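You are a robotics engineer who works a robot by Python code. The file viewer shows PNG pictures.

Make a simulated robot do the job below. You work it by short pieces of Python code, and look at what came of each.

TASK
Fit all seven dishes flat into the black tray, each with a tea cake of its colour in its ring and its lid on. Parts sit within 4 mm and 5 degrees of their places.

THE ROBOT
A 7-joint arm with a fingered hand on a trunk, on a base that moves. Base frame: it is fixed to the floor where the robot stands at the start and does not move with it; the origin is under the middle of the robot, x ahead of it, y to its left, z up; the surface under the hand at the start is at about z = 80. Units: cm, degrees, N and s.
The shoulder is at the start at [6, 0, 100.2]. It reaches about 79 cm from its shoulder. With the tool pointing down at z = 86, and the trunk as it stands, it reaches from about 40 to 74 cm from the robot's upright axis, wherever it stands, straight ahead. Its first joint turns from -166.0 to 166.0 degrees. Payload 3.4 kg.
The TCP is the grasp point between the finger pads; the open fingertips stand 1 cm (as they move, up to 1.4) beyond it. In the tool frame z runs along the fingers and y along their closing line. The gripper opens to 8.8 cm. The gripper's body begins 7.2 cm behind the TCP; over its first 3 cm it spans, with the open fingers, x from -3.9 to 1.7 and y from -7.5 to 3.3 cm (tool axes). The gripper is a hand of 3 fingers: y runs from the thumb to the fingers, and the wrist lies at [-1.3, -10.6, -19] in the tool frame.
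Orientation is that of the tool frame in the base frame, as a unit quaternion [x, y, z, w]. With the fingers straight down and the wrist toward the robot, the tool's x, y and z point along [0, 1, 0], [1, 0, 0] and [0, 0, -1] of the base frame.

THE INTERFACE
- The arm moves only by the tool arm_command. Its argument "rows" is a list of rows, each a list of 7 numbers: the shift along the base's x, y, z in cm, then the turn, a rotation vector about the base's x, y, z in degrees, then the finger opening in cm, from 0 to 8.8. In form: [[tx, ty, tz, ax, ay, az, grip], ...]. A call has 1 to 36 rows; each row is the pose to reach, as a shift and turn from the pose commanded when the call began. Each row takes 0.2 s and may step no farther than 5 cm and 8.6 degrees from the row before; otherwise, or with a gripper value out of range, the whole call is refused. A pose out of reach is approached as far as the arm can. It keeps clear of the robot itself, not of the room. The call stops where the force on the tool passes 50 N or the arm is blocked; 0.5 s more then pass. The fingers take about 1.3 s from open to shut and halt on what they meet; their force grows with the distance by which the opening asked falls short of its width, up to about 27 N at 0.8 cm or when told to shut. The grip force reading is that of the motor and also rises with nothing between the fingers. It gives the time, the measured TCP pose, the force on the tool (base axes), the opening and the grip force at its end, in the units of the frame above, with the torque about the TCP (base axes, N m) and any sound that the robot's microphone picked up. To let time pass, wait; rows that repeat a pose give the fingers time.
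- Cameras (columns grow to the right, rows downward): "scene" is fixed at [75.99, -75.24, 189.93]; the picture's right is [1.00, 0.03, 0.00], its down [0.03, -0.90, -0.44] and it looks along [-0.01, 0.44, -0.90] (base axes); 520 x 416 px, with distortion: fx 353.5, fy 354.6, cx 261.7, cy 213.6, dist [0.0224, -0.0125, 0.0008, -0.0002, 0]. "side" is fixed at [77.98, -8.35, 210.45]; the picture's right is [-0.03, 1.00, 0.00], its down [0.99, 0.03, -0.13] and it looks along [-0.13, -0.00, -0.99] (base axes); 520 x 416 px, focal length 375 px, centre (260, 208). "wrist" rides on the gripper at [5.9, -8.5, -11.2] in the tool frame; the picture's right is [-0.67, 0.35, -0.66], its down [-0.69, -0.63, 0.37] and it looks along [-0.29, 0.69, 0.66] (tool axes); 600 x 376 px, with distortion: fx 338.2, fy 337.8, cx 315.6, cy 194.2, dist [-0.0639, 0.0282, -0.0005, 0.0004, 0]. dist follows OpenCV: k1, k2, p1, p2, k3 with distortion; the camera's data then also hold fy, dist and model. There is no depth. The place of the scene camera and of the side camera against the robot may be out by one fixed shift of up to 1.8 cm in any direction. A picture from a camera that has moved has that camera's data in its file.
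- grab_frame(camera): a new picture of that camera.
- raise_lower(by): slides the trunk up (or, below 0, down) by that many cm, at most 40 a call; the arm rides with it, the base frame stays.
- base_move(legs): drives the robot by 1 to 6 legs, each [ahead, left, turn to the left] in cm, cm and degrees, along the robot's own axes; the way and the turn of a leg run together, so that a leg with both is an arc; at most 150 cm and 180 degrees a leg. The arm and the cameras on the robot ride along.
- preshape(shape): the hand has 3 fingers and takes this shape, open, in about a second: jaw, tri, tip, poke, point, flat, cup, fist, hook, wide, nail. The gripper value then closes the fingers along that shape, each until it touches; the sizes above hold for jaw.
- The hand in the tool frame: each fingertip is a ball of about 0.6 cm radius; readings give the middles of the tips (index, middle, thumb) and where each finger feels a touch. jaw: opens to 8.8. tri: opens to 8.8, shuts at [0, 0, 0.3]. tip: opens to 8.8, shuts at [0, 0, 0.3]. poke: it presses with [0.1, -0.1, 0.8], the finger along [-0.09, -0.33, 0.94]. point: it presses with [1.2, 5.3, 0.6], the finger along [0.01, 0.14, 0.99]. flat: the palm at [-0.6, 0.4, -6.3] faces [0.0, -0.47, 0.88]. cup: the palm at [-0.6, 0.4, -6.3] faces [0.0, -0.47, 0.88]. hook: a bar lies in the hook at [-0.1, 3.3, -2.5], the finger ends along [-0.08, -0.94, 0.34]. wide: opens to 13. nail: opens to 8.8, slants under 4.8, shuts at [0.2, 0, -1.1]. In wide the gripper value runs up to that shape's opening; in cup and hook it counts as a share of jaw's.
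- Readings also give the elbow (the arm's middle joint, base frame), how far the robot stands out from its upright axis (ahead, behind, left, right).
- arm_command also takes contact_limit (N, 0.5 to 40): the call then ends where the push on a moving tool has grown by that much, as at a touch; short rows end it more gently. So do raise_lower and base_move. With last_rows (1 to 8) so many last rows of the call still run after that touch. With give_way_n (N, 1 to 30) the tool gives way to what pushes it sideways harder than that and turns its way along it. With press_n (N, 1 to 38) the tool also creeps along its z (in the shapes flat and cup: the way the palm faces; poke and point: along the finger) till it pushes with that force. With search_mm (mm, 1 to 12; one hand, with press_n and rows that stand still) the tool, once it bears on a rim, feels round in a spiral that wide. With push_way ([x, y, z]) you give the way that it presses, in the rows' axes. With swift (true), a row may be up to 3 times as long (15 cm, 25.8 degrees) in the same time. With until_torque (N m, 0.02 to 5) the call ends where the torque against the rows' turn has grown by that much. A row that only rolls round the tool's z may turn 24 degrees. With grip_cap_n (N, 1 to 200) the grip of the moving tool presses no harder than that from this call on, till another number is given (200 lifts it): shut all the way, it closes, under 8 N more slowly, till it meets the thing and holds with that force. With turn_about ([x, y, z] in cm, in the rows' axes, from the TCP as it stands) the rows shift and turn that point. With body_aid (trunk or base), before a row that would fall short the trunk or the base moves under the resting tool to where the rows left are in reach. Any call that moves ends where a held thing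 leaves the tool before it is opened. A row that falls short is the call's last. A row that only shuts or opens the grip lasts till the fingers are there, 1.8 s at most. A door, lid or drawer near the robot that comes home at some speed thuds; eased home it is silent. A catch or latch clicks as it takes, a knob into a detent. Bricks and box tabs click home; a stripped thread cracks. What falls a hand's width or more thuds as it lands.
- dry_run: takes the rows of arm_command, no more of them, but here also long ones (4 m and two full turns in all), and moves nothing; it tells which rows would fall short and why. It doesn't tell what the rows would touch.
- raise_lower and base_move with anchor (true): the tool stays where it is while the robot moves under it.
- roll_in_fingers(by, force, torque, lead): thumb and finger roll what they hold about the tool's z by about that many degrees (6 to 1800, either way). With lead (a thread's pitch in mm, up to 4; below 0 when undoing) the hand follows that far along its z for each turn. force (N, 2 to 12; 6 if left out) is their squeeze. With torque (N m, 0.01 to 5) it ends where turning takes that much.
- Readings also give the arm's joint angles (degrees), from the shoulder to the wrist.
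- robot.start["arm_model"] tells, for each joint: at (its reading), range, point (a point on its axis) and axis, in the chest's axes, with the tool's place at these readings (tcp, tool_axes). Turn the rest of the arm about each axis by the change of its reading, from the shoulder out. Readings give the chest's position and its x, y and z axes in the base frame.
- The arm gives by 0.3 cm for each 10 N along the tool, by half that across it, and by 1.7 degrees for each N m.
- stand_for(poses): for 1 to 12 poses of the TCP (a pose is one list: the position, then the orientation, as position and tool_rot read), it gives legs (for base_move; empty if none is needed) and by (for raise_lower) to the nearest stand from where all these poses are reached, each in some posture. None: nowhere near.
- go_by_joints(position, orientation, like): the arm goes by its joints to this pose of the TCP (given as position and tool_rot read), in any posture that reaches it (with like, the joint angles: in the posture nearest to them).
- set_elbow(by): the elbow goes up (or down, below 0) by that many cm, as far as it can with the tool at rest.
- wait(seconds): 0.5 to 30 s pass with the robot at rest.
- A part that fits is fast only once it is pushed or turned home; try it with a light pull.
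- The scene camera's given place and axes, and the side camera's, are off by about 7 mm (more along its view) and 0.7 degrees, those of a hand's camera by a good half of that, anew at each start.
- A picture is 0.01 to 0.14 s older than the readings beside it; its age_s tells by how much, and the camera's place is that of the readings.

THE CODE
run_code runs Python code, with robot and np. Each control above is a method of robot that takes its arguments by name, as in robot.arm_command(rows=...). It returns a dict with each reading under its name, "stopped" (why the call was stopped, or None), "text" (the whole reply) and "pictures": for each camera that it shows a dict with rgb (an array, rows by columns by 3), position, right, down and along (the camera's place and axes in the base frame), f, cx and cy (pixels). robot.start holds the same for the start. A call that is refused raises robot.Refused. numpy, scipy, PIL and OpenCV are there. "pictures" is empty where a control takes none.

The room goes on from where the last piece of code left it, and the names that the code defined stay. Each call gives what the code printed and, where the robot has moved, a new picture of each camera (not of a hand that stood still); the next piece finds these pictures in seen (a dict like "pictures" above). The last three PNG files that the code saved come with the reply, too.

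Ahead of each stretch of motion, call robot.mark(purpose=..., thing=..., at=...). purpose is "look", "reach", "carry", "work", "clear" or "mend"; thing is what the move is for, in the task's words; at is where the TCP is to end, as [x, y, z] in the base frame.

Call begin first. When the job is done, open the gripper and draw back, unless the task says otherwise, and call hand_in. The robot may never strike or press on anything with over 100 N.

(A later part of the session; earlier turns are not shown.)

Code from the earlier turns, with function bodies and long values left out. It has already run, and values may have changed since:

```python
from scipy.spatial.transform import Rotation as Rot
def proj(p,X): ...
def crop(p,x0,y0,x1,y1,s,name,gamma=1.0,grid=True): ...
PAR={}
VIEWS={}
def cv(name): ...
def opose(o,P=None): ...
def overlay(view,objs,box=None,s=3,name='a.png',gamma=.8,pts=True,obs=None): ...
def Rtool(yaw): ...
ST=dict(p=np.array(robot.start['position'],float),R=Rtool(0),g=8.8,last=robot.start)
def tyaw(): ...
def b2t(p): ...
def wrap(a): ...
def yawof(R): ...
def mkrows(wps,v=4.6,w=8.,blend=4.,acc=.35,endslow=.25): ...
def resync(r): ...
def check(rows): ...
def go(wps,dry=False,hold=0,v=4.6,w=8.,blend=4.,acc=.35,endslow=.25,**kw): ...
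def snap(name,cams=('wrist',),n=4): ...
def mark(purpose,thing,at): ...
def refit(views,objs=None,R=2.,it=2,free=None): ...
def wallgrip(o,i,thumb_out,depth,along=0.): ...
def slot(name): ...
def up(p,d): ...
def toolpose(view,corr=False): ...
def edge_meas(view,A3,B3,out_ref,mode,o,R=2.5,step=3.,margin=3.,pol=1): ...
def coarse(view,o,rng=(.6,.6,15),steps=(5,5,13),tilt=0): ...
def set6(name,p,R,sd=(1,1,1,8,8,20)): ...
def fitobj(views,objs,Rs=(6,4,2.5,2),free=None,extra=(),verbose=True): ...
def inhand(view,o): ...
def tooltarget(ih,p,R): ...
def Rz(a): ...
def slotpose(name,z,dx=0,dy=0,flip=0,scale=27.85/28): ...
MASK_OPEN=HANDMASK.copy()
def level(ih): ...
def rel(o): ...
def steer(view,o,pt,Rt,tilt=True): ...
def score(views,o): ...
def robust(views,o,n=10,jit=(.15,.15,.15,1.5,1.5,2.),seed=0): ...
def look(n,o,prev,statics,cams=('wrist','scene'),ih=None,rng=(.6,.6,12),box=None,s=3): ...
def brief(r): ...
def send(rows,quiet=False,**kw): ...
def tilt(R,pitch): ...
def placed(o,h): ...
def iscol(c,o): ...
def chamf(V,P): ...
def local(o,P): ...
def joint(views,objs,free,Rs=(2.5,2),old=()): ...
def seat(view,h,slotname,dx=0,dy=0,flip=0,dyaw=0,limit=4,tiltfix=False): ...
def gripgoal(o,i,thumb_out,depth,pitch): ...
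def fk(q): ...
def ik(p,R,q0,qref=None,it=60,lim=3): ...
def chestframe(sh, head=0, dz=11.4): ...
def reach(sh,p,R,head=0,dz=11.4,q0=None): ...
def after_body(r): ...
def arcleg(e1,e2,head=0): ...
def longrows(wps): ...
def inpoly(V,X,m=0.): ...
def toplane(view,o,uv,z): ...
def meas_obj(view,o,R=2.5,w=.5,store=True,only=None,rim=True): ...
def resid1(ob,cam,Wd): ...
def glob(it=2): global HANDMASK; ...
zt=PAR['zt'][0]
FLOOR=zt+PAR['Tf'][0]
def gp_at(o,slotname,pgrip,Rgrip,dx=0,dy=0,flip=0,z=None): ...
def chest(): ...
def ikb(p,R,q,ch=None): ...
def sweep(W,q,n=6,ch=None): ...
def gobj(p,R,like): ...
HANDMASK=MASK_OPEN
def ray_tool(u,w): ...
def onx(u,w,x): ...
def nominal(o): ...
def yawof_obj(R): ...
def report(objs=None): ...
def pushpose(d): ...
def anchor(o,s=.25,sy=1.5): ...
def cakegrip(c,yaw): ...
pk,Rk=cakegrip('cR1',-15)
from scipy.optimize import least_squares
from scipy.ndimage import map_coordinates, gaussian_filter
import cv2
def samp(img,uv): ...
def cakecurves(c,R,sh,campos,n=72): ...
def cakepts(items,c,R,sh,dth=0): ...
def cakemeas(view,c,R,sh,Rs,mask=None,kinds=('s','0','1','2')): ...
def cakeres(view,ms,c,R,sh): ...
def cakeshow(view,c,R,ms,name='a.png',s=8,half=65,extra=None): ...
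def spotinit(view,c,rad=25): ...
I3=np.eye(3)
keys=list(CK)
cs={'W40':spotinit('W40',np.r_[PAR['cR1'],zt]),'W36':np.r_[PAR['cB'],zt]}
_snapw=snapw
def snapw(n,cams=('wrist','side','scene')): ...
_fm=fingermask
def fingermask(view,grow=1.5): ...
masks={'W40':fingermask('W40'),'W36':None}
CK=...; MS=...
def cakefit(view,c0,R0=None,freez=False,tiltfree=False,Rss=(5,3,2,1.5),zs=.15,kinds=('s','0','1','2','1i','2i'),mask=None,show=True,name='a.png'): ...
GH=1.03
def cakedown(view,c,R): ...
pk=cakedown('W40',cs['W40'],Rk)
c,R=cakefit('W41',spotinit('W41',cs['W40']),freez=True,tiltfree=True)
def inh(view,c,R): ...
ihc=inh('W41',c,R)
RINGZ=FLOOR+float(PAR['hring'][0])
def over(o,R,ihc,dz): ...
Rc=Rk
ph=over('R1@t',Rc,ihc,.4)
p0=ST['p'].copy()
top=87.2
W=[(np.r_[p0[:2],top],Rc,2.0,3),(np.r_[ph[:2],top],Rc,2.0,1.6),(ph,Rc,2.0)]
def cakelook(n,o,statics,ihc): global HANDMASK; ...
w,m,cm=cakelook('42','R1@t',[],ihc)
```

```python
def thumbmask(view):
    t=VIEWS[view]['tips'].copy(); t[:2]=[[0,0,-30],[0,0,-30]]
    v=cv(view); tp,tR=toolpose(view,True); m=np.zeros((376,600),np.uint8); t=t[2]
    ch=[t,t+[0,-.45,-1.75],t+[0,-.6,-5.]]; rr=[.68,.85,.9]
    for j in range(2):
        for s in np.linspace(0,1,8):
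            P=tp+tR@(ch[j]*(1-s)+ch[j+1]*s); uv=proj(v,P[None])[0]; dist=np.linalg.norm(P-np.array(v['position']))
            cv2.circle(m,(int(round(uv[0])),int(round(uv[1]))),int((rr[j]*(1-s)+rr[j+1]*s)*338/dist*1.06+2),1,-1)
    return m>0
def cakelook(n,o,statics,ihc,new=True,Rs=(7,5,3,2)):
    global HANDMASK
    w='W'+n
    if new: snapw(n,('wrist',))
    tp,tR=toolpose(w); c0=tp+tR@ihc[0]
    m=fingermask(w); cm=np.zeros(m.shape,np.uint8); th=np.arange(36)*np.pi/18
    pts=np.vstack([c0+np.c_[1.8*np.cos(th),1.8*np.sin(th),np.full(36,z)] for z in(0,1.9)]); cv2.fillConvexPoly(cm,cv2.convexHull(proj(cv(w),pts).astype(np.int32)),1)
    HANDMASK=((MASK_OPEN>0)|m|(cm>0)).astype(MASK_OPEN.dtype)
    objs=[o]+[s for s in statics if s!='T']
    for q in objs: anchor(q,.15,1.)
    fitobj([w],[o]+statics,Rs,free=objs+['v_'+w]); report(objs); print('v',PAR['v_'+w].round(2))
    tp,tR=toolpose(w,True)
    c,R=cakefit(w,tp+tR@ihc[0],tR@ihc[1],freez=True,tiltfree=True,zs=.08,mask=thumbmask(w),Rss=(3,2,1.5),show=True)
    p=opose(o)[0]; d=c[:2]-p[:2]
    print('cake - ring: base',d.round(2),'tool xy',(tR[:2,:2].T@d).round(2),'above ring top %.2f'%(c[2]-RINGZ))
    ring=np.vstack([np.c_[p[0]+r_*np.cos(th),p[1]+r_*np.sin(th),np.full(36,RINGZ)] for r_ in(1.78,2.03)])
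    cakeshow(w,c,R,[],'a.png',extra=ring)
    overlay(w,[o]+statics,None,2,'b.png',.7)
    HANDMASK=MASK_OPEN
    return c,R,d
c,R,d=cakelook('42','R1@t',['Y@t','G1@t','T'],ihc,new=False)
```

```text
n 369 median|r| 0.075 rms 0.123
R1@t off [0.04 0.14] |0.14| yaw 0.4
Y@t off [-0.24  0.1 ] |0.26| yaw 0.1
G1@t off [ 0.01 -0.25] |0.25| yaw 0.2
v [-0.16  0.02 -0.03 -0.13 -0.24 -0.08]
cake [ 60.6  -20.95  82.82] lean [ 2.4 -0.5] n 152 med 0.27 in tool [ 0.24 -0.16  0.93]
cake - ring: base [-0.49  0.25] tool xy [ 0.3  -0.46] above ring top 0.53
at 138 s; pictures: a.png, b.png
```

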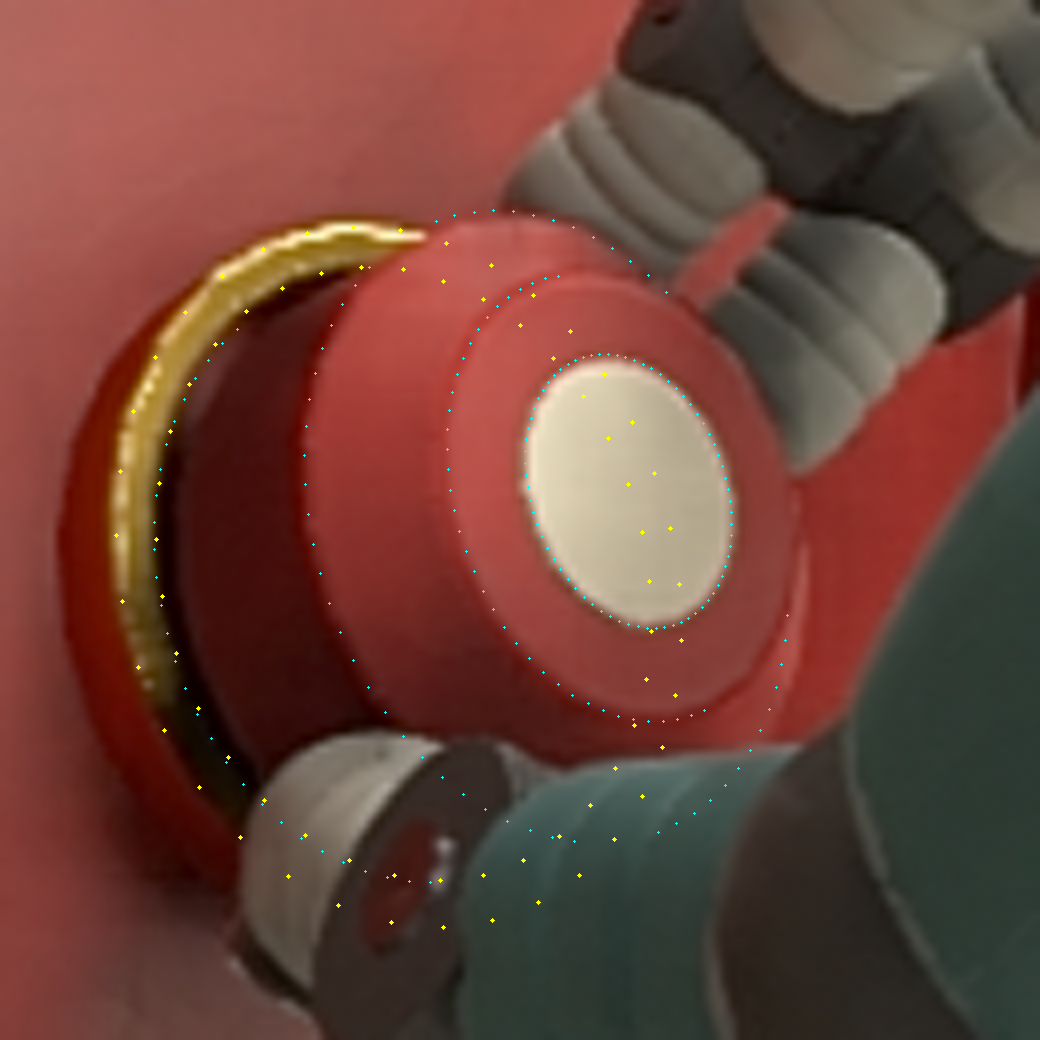

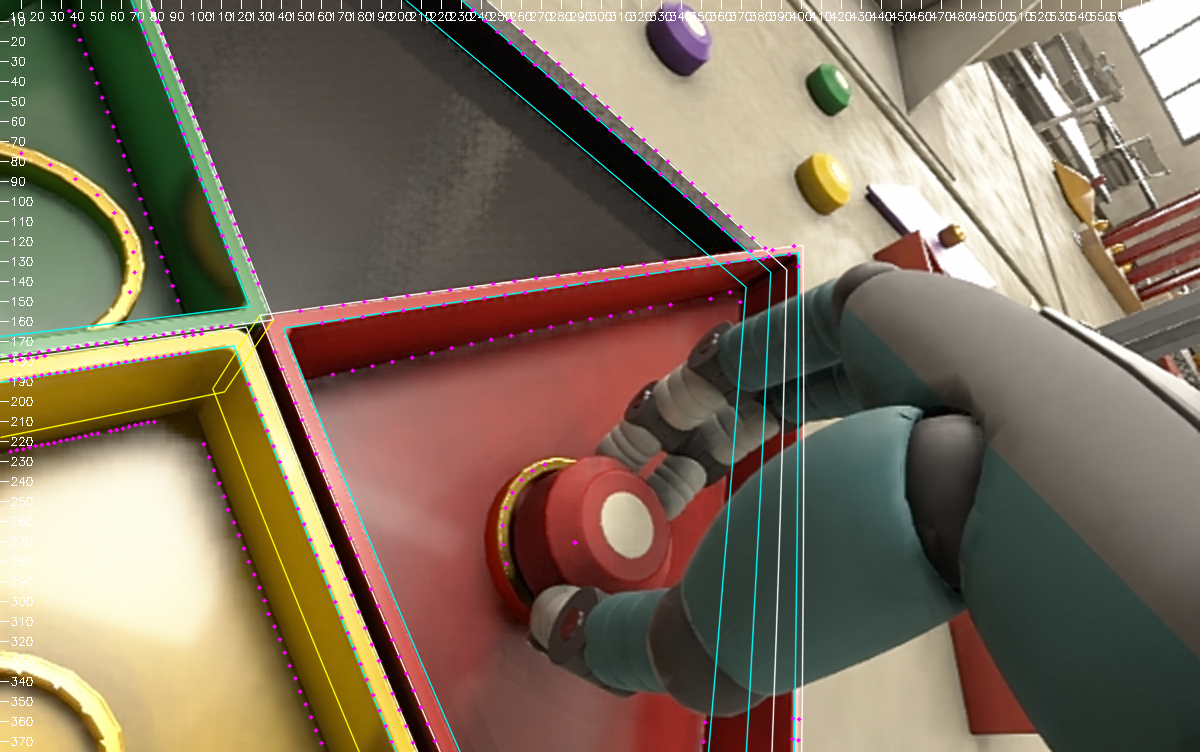

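```python
def cakerel(n,o,ihc):
    w='W'+n; tp,tR=toolpose(w,True); th=np.arange(36)*np.pi/18
    c,R=cakefit(w,tp+tR@ihc[0],tR@ihc[1],freez=False,tiltfree=True,mask=thumbmask(w),Rss=(2.5,1.5,1.5),kinds=('s','1i','2i','1'))
    p=opose(o)[0]; d=c[:2]-p[:2]
    print('cake - ring: base',d.round(2),'tool xy',(tR[:2,:2].T@d).round(2),'above ring top %.2f'%(c[2]-RINGZ))
    ring=np.vstack([np.c_[p[0]+r_*np.cos(th),p[1]+r_*np.sin(th),np.full(36,RINGZ)] for r_ in(1.78,2.03)])
    cakeshow(w,c,R,[],'a.png',extra=ring); return c,R,d
c,R,d=cakerel('42','R1@t',ihc)
# ring widths from the empty rings seen close by
def ringfit(view,o,c=None,r=(1.78,2.04)):
    v=cv(view); img=np.sqrt(gaussian_filter(VIEWS[view]['rgb'].astype(float),(.5,.5,0)))*16; p=opose(o)[0]; th=np.arange(90)*np.pi/45
    rr=np.arange(1.5,2.35,.01); cam=np.array(v['position'])-p; a0=np.arctan2(cam[1],cam[0]); out=[]
    for lab,sel in (('near',np.cos(th-a0)>.5),('side',abs(np.cos(th-a0))<.3),('far',np.cos(th-a0)<-.5)):
        t=th[sel]; P=np.stack([p[0]+rr[None]*np.cos(t)[:,None],p[1]+rr[None]*np.sin(t)[:,None],np.full((len(t),len(rr)),RINGZ)],-1)
        pr=samp(img,proj(v,P.reshape(-1,3)).reshape(len(t),len(rr),2)); y=np.median(pr[...,0]-pr[...,2],axis=0); g=np.gradient(y)
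        out.append((lab,rr[np.argmax(g)].round(2),rr[np.argmin(g)].round(2)))
    return out
print(ringfit('W39','B@t'))
crop(VIEWS['W39'],45,50,185,170,8,'b.png',.7)
```

```text
cake [ 60.99 -21.2   82.48] lean [-0.7  2.1] n 143 med 0.2 in tool [-0.05  0.2   1.27]
cake - ring: base [-0.11 -0.  ] tool xy [ 0.01 -0.11] above ring top 0.19
[('near', np.float64(1.76), np.float64(2.1)), ('side', np.float64(1.72), np.float64(2.0)), ('far', np.float64(1.68), np.float64(2.05))]
at 138 s; pictures: a.png, b.png
```

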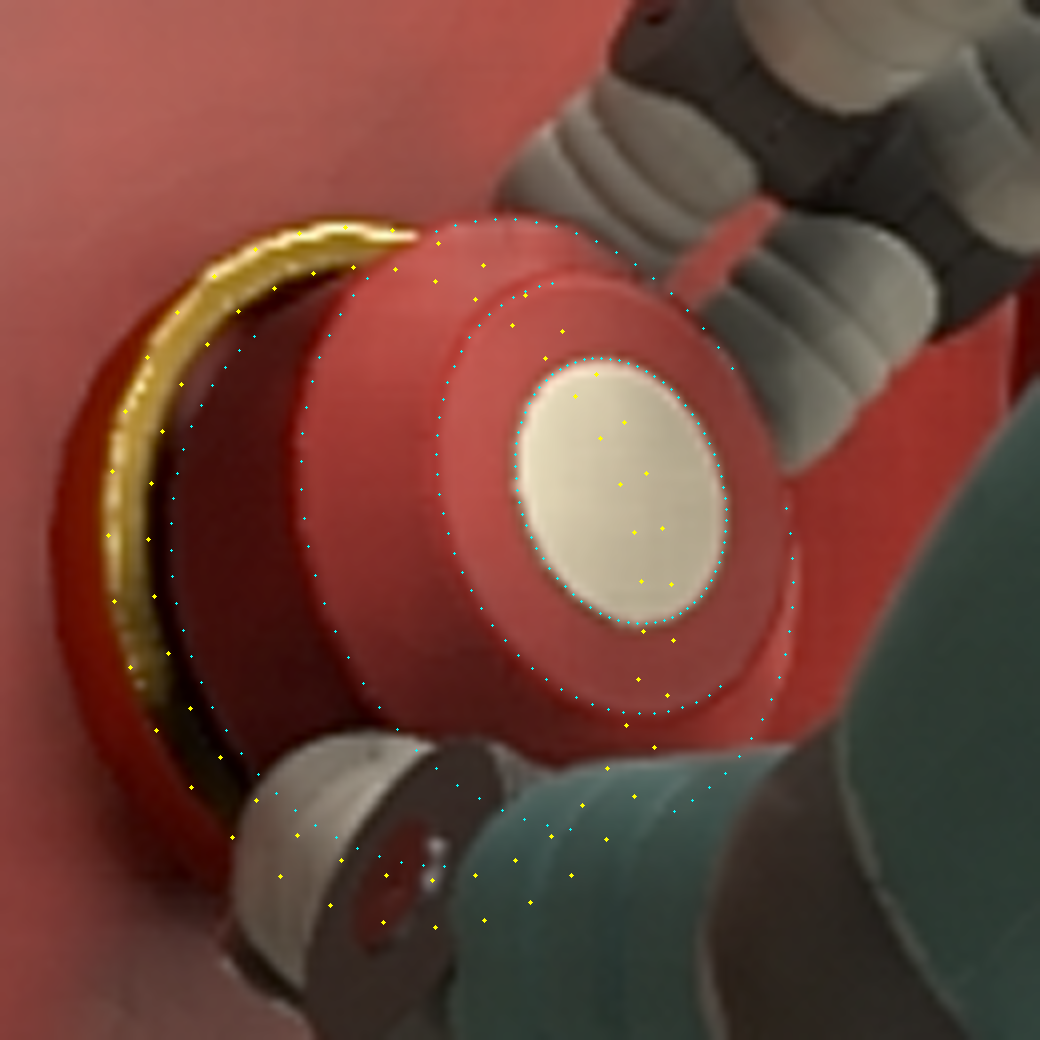

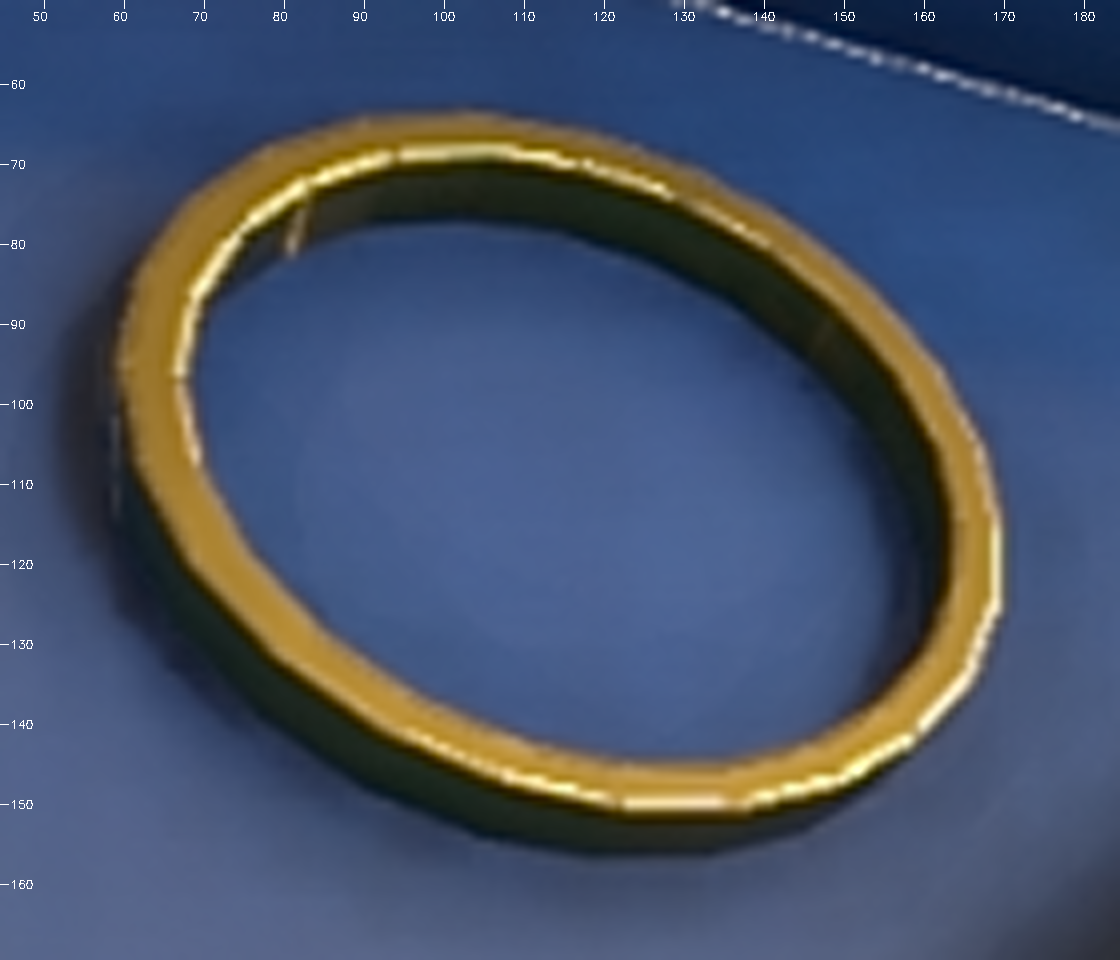

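```python
def cakein(c,d,depth=.5,limit=3):
    p0,R0=ST['p'].copy(),ST['R'].copy(); g=ST['g']; dz=c[2]-RINGZ
    pa=p0-np.r_[d,0]; pb=up(pa,-dz-depth)
    rows=[list(np.r_[pa-p0,0,0,0,g])]*1
    n=max(2,int(np.ceil((dz+depth)/.2)))
    rows+= [list(np.r_[pa-p0+(pb-pa)*k/n,0,0,0,g]) for k in range(1,n+1)]
    return send(rows,contact_limit=limit)
r=cakein(c,d)
snapw('43',('wrist',))
def refit(n,o,statics):
    global HANDMASK
    w='W'+n; HANDMASK=((MASK_OPEN>0)|fingermask(w)|CAKEMASK).astype(MASK_OPEN.dtype)
    objs=[o]+[s for s in statics if s!='T']
    for q in objs: anchor(q,.15,1.)
    fitobj([w],[o]+statics,(7,5,3,2),free=objs+['v_'+w]); report(objs); print('v',PAR['v_'+w].round(2)); HANDMASK=MASK_OPEN
CAKEMASK=cm
refit('43','R1@t',['Y@t','G1@t','T'])
c,R,d=cakerel('43','R1@t',ihc)
```

```text
t 139.0 pos [61.04, -21.13, 83.22] F [0.2, -0.6, 0.8] T [-0.02, 0.02, -0.02] w 2.78 gf 4.8 tips [[0.46, 2.07, 0.28], [-1.01, 1.95, 0.28], [-0.05, -2.08, 0.34]] q [86.8, 46.5, 5.1, 102.3, -115.4, -33.8, 55.6] trunk 0.0 err [ 0.05  0.02 -0.06] [-0.   0.2 -0. ]
    None {'touch': [[0.46, 1.7, 0.33], [-0.62, 1.62, 0.32], [-0.08, -1.6, 0.33]]}
n 368 median|r| 0.065 rms 0.116
R1@t off [0.06 0.09] |0.11| yaw 0.5
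Y@t off [-0.23  0.05] |0.23| yaw 0.1
G1@t off [ 0.03 -0.3 ] |0.30| yaw 0.3
v [-0.25  0.06  0.13 -0.16 -0.24 -0.08]
cake [ 61.32 -21.31  81.85] lean [-0.9  2.2] n 145 med 0.2 in tool [-0.07  0.21  1.27]
cake - ring: base [ 0.19 -0.07] tool xy [-0.09  0.18] above ring top -0.44
at 139 s; pictures: scene, wrist, side, a.png
```

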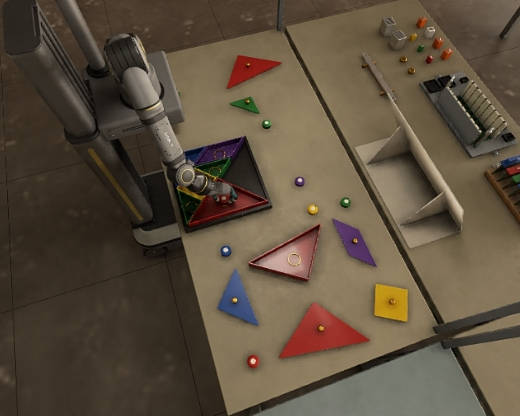

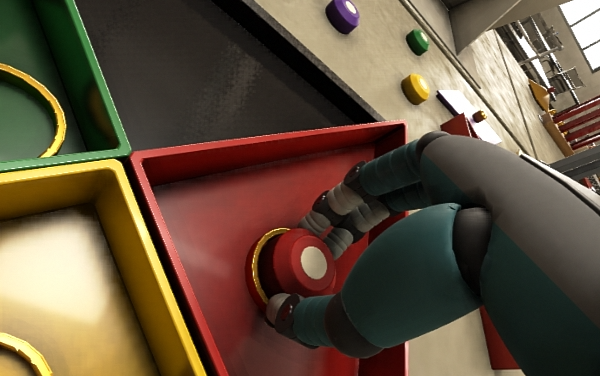

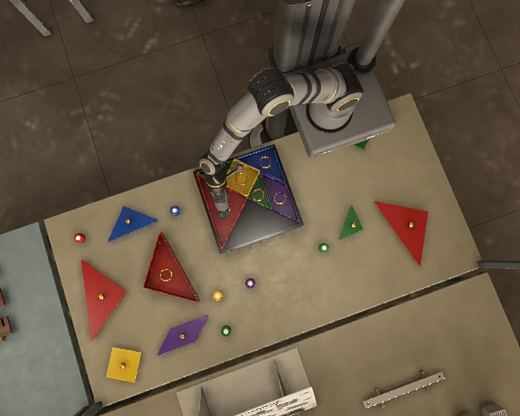

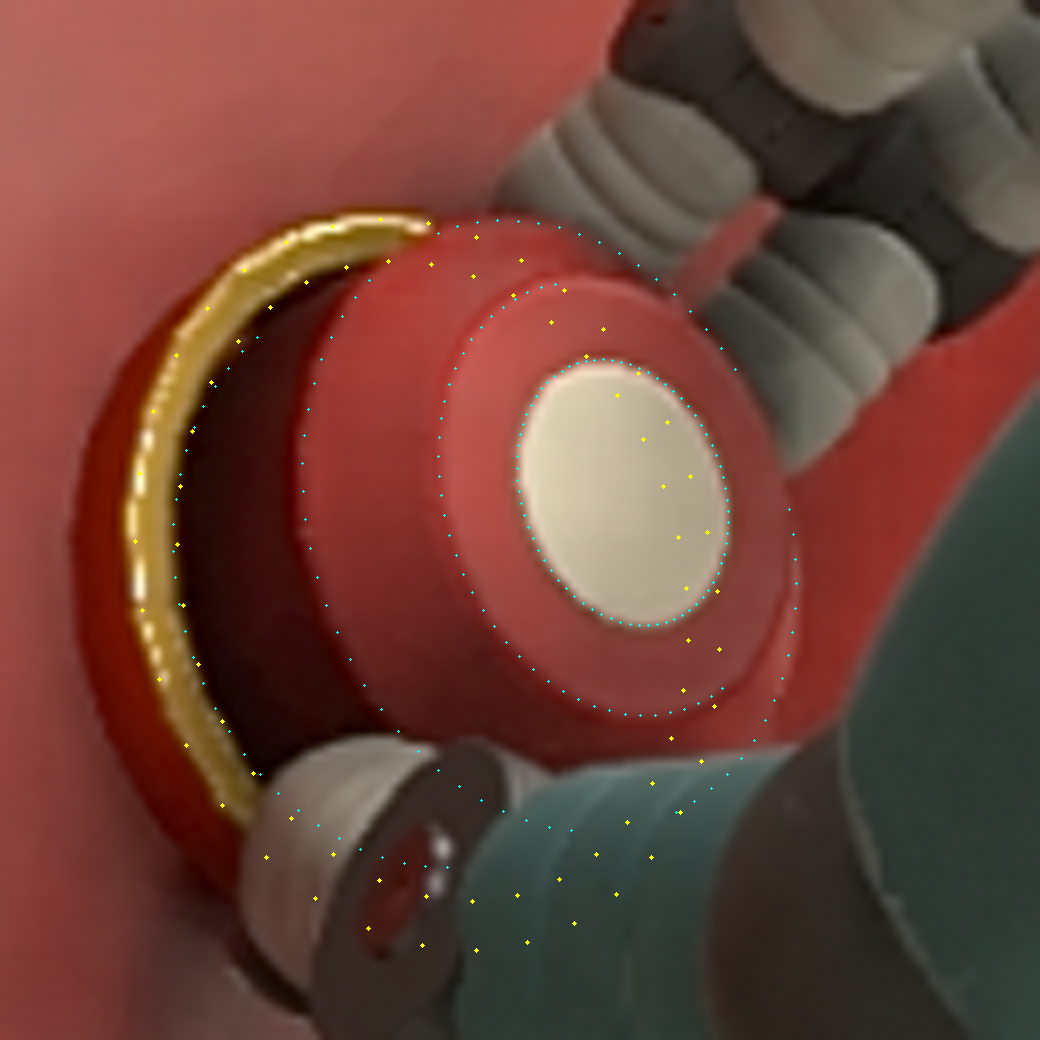

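```python
def letgo_and_reach(cname,yaw,what,rel_open=3.8,top=87.0,via=None,hover=3.2):
    p0,R0=ST['p'].copy(),ST['R'].copy()
    pk,Rk=cakegrip(cname,yaw)
    W=[(np.r_[p0[:2],top],R0,rel_open,1.5)]+(via or [])+[(np.r_[pk[:2],top],Rk,5.0,2.0),(up(pk,hover),Rk,5.0)]
    t=robot.dry_run(rows=longrows([w[:3] for w in W]+[(pk,Rk,5.)]))['text']; print(t.split('\n')[0])
    return W,pk,Rk,'every row' in t
W,pk,Rk,ok=letgo_and_reach('cP',-35,'purple tea cake')
mark('clear','red tea cake',up(ST['p'],4))
r=send([[0,0,0,0,0,0,3.8]])
snapw('44',('wrist',)); cakeshow('W44',c,I3,[],'b.png')
if ok:
    mark('reach','purple tea cake',pk)
    r=go(W,v=4,hold=1)
    snapw('45',('wrist','side')); c,R=cakefit('W45',spotinit('W45',np.r_[PAR['cP'],zt]),mask=thumbmask('W45')); print(c[:2]-PAR['cP'])
```

```text
every row is in reach
t 140.2 pos [61.05, -21.14, 83.24] F [-0.06, 0.17, -0.12] T [0.0, 0.03, 0.01] w 3.71 gf 0.1 tips [[0.58, 2.44, 0.38], [-0.97, 2.54, 0.32], [-0.05, -2.58, 0.32]] q [86.8, 46.5, 5.1, 102.3, -115.4, -33.8, 55.6] trunk 0.0 err [ 0.06  0.01 -0.04] [-0.   0.2 -0. ]
t 142.9 pos [87.16, -11.75, 84.7] F [-0.9, -0.1, -0.4] T [-0.01, 0.0, 0.02] w 4.94 gf 0.0 tips [[0.52, 3.11, 0.28], [-0.87, 3.0, 0.26], [0.03, -3.1, 0.29]] q [37.4, 62.7, -16.3, 68.6, -121.9, -20.4, 124.9] trunk 0.0 err [ 0.2  -0.11  0.17] [-0.  0. -0.]
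cake [ 87.09 -11.82  80.08] lean [0. 0.] n 202 med 0.21 in tool [-0.04 -0.25  4.44]
[ 0.15879046 -0.07171879]
at 143 s; pictures: scene, wrist, side, b.png, a.png
```

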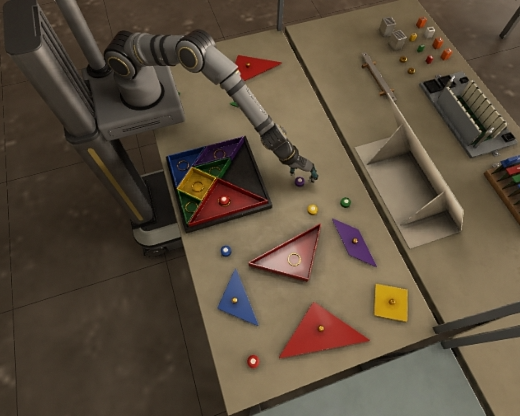

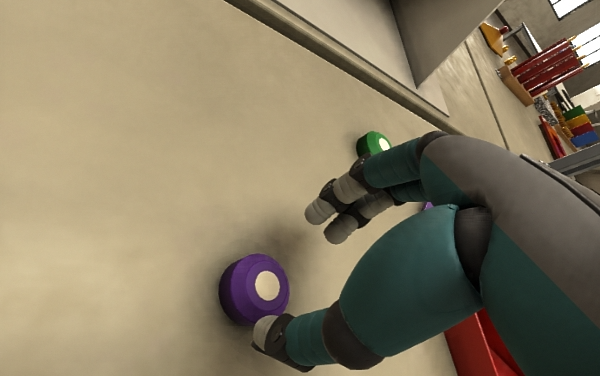

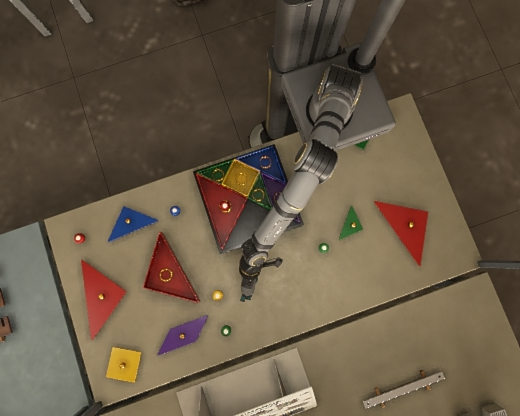

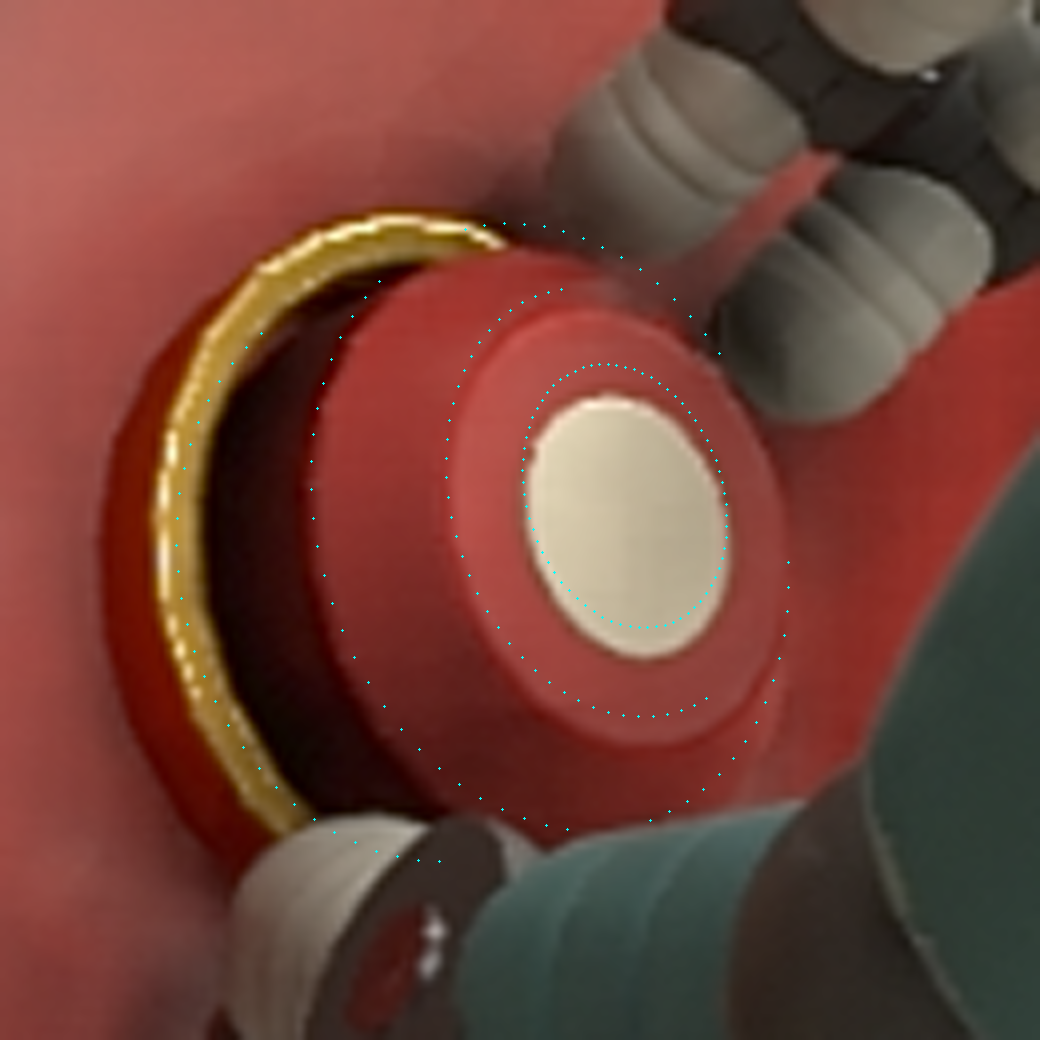

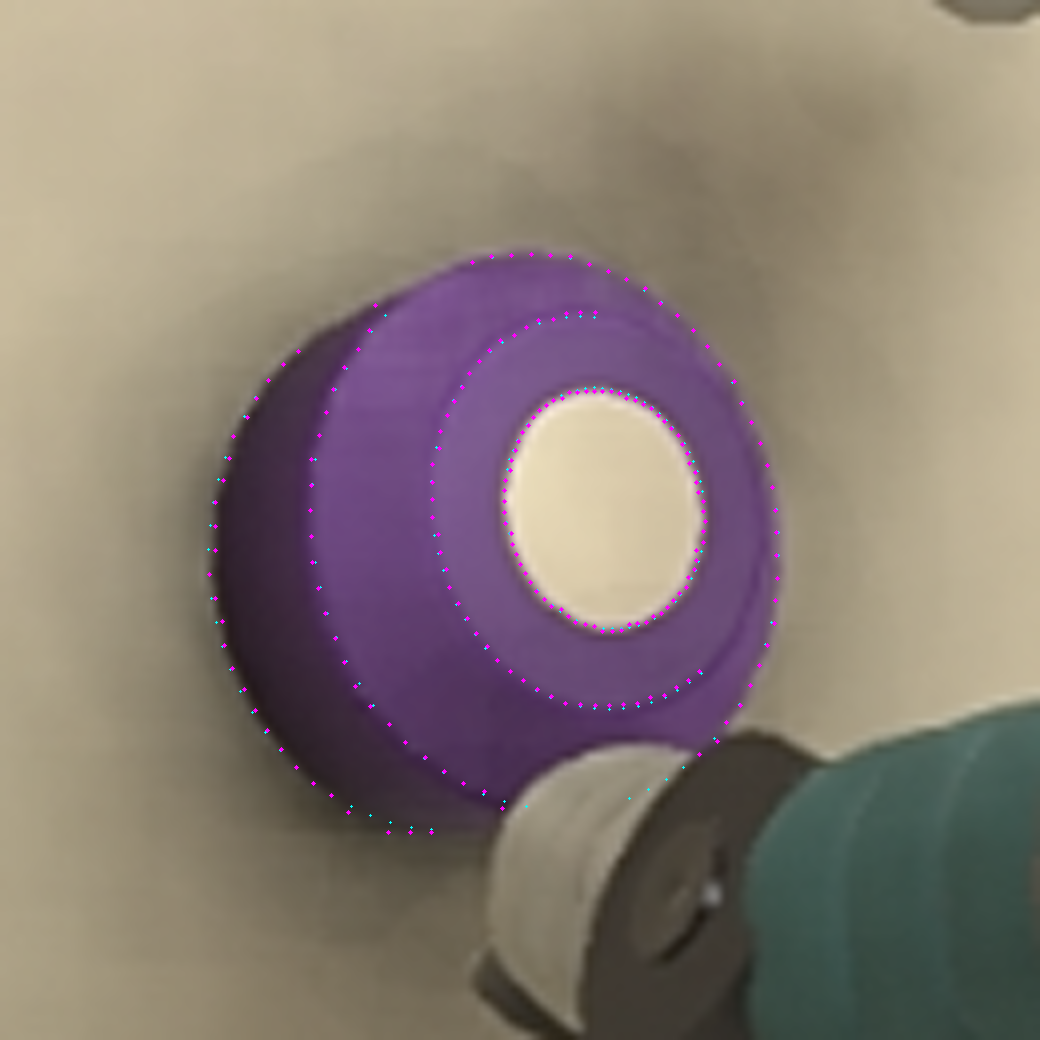

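```python
cP_=c.copy()
PAR['v_W44'][:]=PAR['v_W43']; refit('44','R1@t',['Y@t','G1@t','T'])
DF=FLOOR+float(PAR['tf'][0]); p=opose('R1@t')[0]
cc,RR=cakefit('W44',spotinit('W44',np.r_[p[:2],DF],10),mask=thumbmask('W44'),kinds=('s','1i','2i','1'),name='c.png'); tR=toolpose('W44',True)[1]; print('seated offset tool xy',(tR[:2,:2].T@(cc[:2]-p[:2])).round(2))
def cakepick(view,c,Rk,n):
    pk=cakedown(view,c,Rk)+Rk[:,1]*(-.1)
    r=go([(pk,Rk,4.6)],v=1.8,contact_limit=5)
    assert not r['stopped']
    r=send([[0,0,0,0,0,0,2.0]]*2,grip_cap_n=7)
    snapw(n,('wrist',)); w='W'+n
    c2,R2_=cakefit(w,spotinit(w,c,14),freez=False,tiltfree=True,mask=thumbmask(w))
    return inh(w,c2,R2_)
ihc=cakepick('W45',cP_,Rk,'46')
def cakecarry(o,yaw,ihc,what,top=87.2,dz=.5,v=3.5):
    Rc=Rtool(tyaw()+yaw); ph=over(o,Rc,ihc,dz); p0,R0=ST['p'].copy(),ST['R'].copy()
    W=[(np.r_[p0[:2],top],R0,2.0,3),(np.r_[ph[:2],top],Rc,2.0,1.6),(ph,Rc,2.0)]
    t=robot.dry_run(rows=longrows([w[:3] for w in W]+[(up(ph,-1),Rc,2.)]))['text']; print(t.split('\n')[0]); assert 'every row' in t
    mark('carry',what,up(ph,-1)); return go(W,v=v,hold=2)
r=cakecarry('P@t',10,ihc,'purple tea cake')
snapw('47',('wrist',)); refit('47','P@t',['G1@t','T']); c,R,d=cakerel('47','P@t',ihc)
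overlay('W47',['P@t','G1@t','T'],None,2,'b.png',.7)
```

```text
n 371 median|r| 0.069 rms 0.125
R1@t off [0.03 0.05] |0.06| yaw 0.4
Y@t off [-0.25  0.02] |0.25| yaw 0.0
G1@t off [ 0.   -0.33] |0.33| yaw 0.3
v [-0.21  0.09  0.1  -0.12 -0.24 -0.09]
cake [ 61.21 -21.39  81.62] lean [ 0. -0.] n 154 med 0.21 in tool [-0.08  0.12  1.56]
seated offset tool xy [-0.12  0.08]
t 144.7 pos [86.82, -11.52, 81.49] F [0.4, 0.3, -1.1] T [0.01, -0.02, 0.02] w 4.76 gf 0.0 tips [[0.55, 2.94, 0.35], [-0.97, 2.94, 0.29], [-0.08, -3.03, 0.26]] q [40.7, 65.5, -10.6, 68.5, -122.1, -16.0, 121.2] trunk 0.0 err [ 0.18 -0.06  0.05] [-0.  0. -0.]
t 145.8 pos [86.81, -11.51, 81.49] F [-0.02, -0.04, -0.17] T [0.02, 0.01, 0.01] w 2.74 gf 4.4 tips [[0.47, 1.89, 0.24], [-0.85, 2.0, 0.36], [-0.03, -2.06, 0.3]] q [40.7, 65.5, -10.6, 68.5, -122.1, -16.0, 121.2] trunk 0.0 err [ 0.17 -0.05  0.05] [-0.  0. -0.]
    None {'touch': [[0.36, 1.58, 0.25], [-0.83, 1.66, 0.28], [-0.03, -1.7, 0.33]]}
cake [ 86.84 -11.8   80.08] lean [-0.5 -0.8] n 150 med 0.2 in tool [-0.27  0.11  1.43]
every row is in reach
t 149.1 pos [57.31, -2.51, 84.32] F [0.05, -0.43, -0.45] T [0.02, -0.01, -0.01] w 2.68 gf 6.7 tips [[0.56, 1.76, 0.39], [-0.97, 1.96, 0.23], [-0.03, -2.06, 0.3]] q [93.2, 32.5, 22.2, 134.9, -111.8, -27.0, 30.9] trunk 0.0 err [-0.16 -0.    0.1 ] [ 0.2  0.  -0.1]
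    None {'touch': [[0.39, 1.47, 0.36], [-0.87, 1.42, 0.27], [0.01, -1.63, 0.36]]}
n 108 median|r| 0.033 rms 0.082
P@t off [ 0.08 -0.  ] |0.08| yaw -0.1
G1@t off [ 0.04 -0.25] |0.25| yaw 0.3
v [ 0.03  0.02 -0.05  0.02 -0.    0.03]
cake [57.57 -2.8  82.79] lean [-0.2  0.1] n 124 med 0.17 in tool [-0.34  0.08  1.43]
cake - ring: base [-0.17 -0.09] tool xy [ 0.01 -0.19] above ring top 0.50
at 149 s; pictures: scene, wrist, side, c.png, a.png, b.png
```

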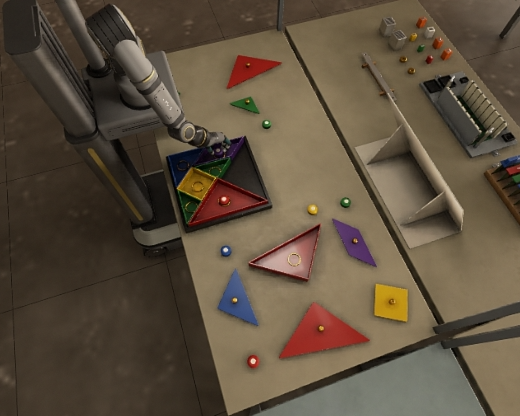

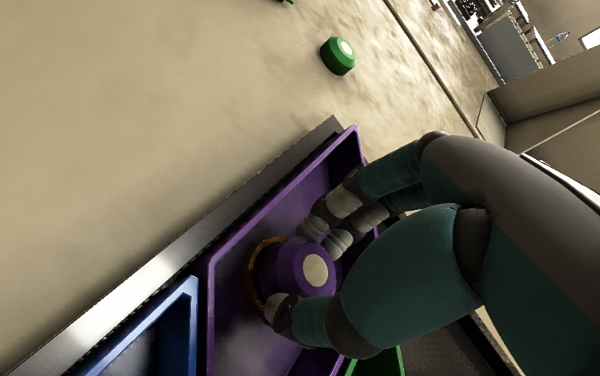

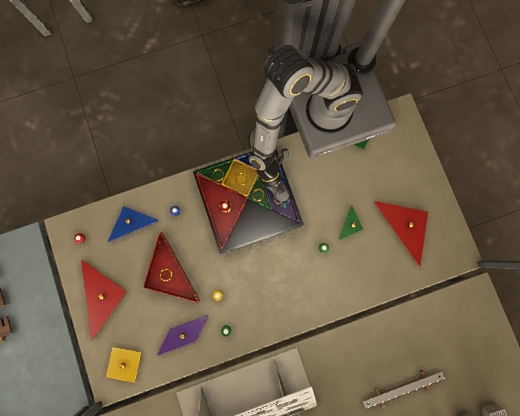

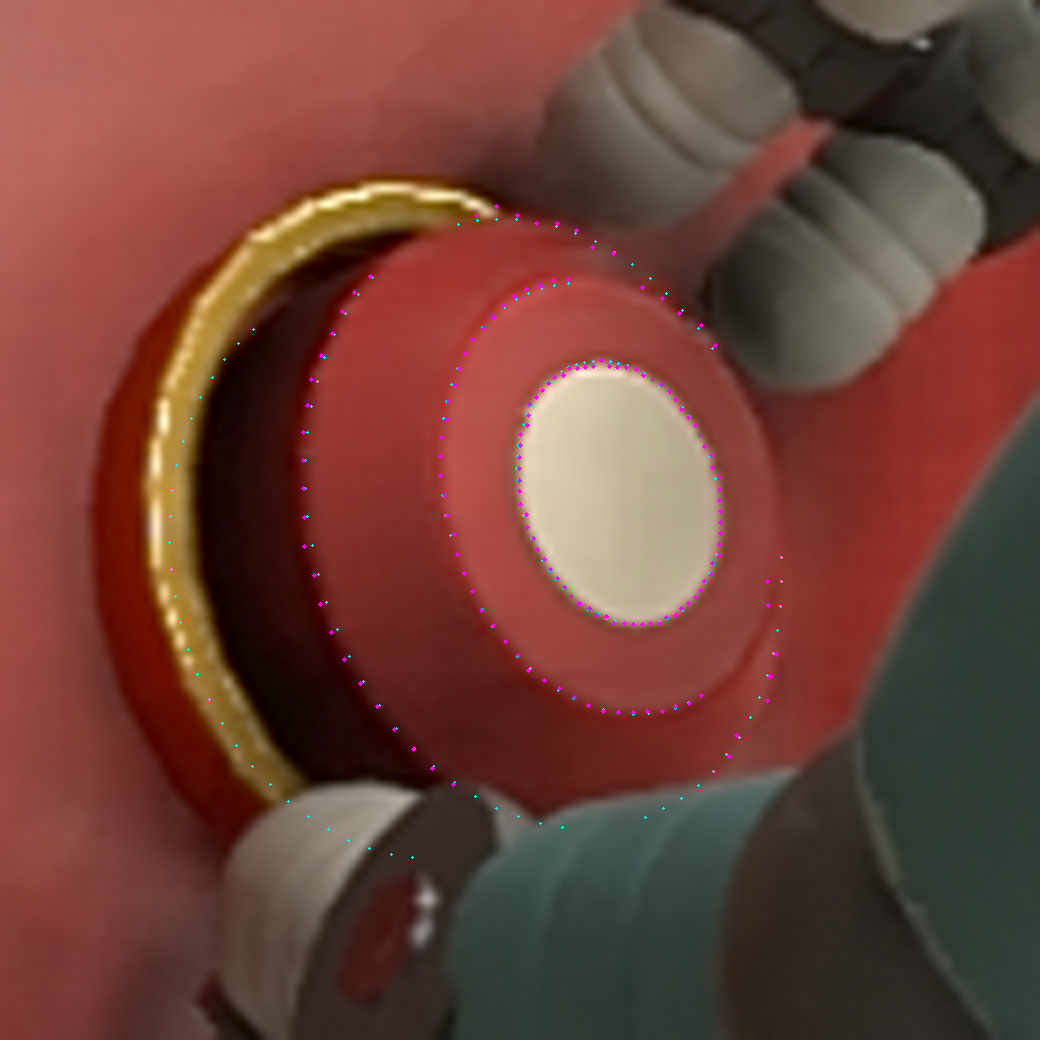

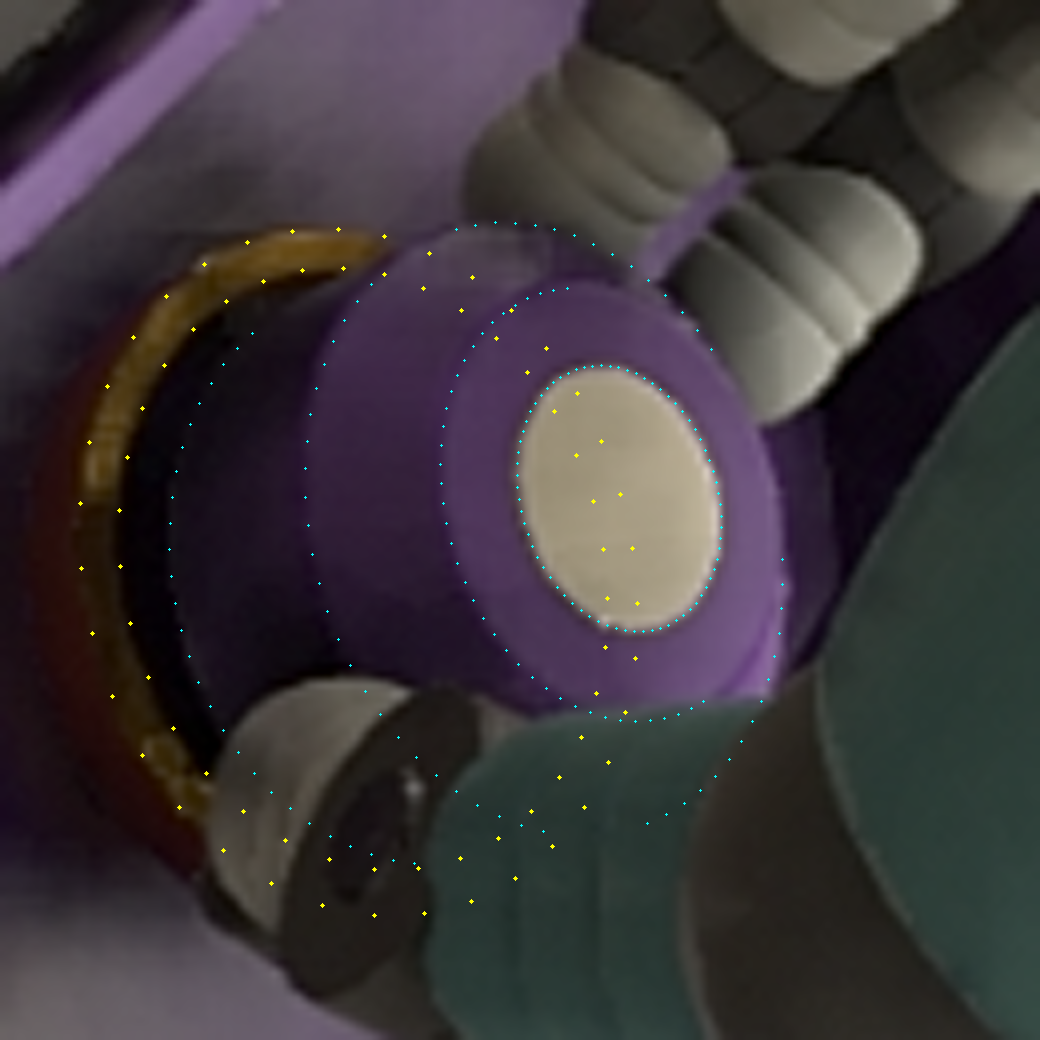

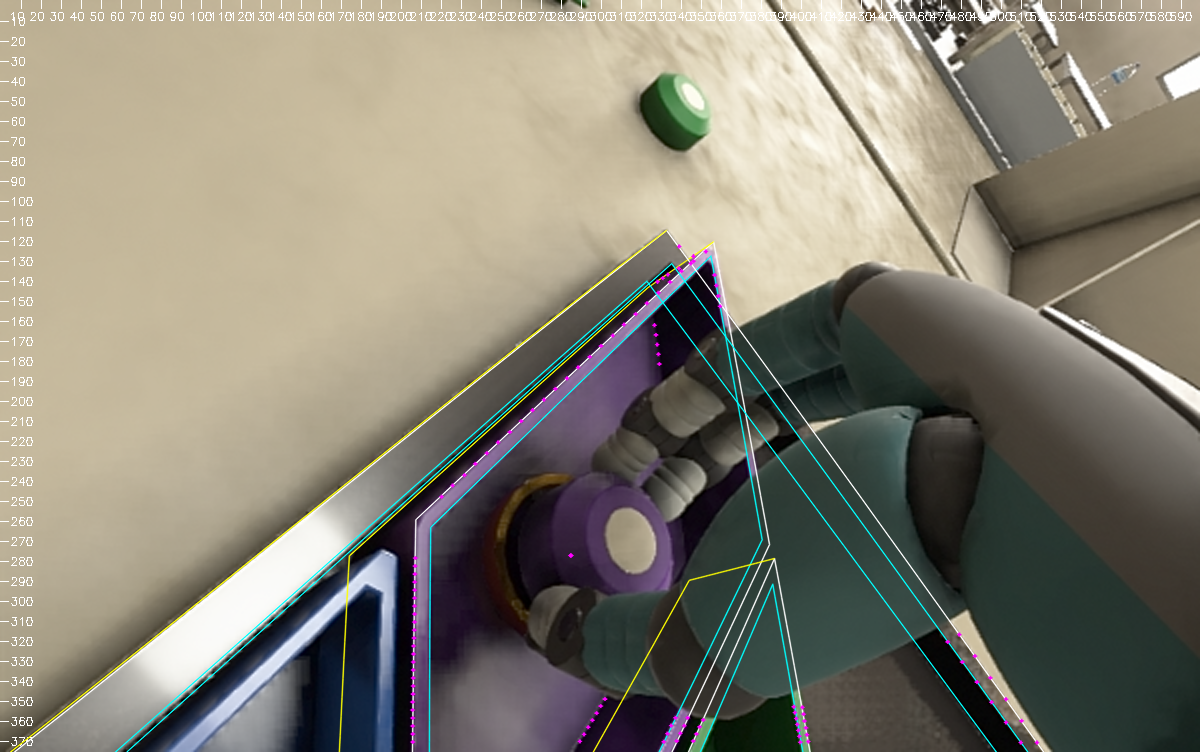

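```python
AIM=np.array([-.05,.08])
def corr(d,k=.6):
    err=np.array(ST['last']['position'])-ST['p']
    return d-ST['R'][:2,:2]@AIM-k*err[:2]
print(corr(d))
r=cakein(c,corr(d),depth=.42)
snapw('48',('wrist',)); refit('48','P@t',['G1@t','B@t','T']); c,R,d=cakerel('48','P@t',ihc)
```

```text
[-0.16717367 -0.08730494]
t 150.8 pos [57.57, -2.34, 83.37] F [0.1, 0.9, -0.3] T [0.02, 0.02, -0.02] w 2.68 gf 7.4 tips [[0.56, 1.76, 0.39], [-0.97, 1.96, 0.23], [-0.03, -2.06, 0.3]] q [93.2, 35.2, 22.6, 134.0, -110.0, -25.5, 28.2] trunk 0.0 err [-0.06  0.08  0.06] [0.2 0.  0. ]
    None {'touch': [[0.42, 1.53, 0.28], [-0.9, 1.61, 0.32], [-0.02, -1.76, 0.34]]}
n 148 median|r| 0.042 rms 0.08
P@t off [0.03 0.02] |0.03| yaw -0.1
G1@t off [ 0.04 -0.21] |0.21| yaw 0.3
B@t off [-0.17  0.05] |0.18| yaw -0.1
v [-0.06  0.01  0.02  0.05  0.04  0.01]
cake [57.84 -2.66 81.79] lean [-0.2  0.2] n 125 med 0.18 in tool [-0.32  0.08  1.43]
cake - ring: base [0.16 0.04] tool xy [-0.04  0.16] above ring top -0.50
at 151 s; pictures: scene, wrist, side, a.png
```

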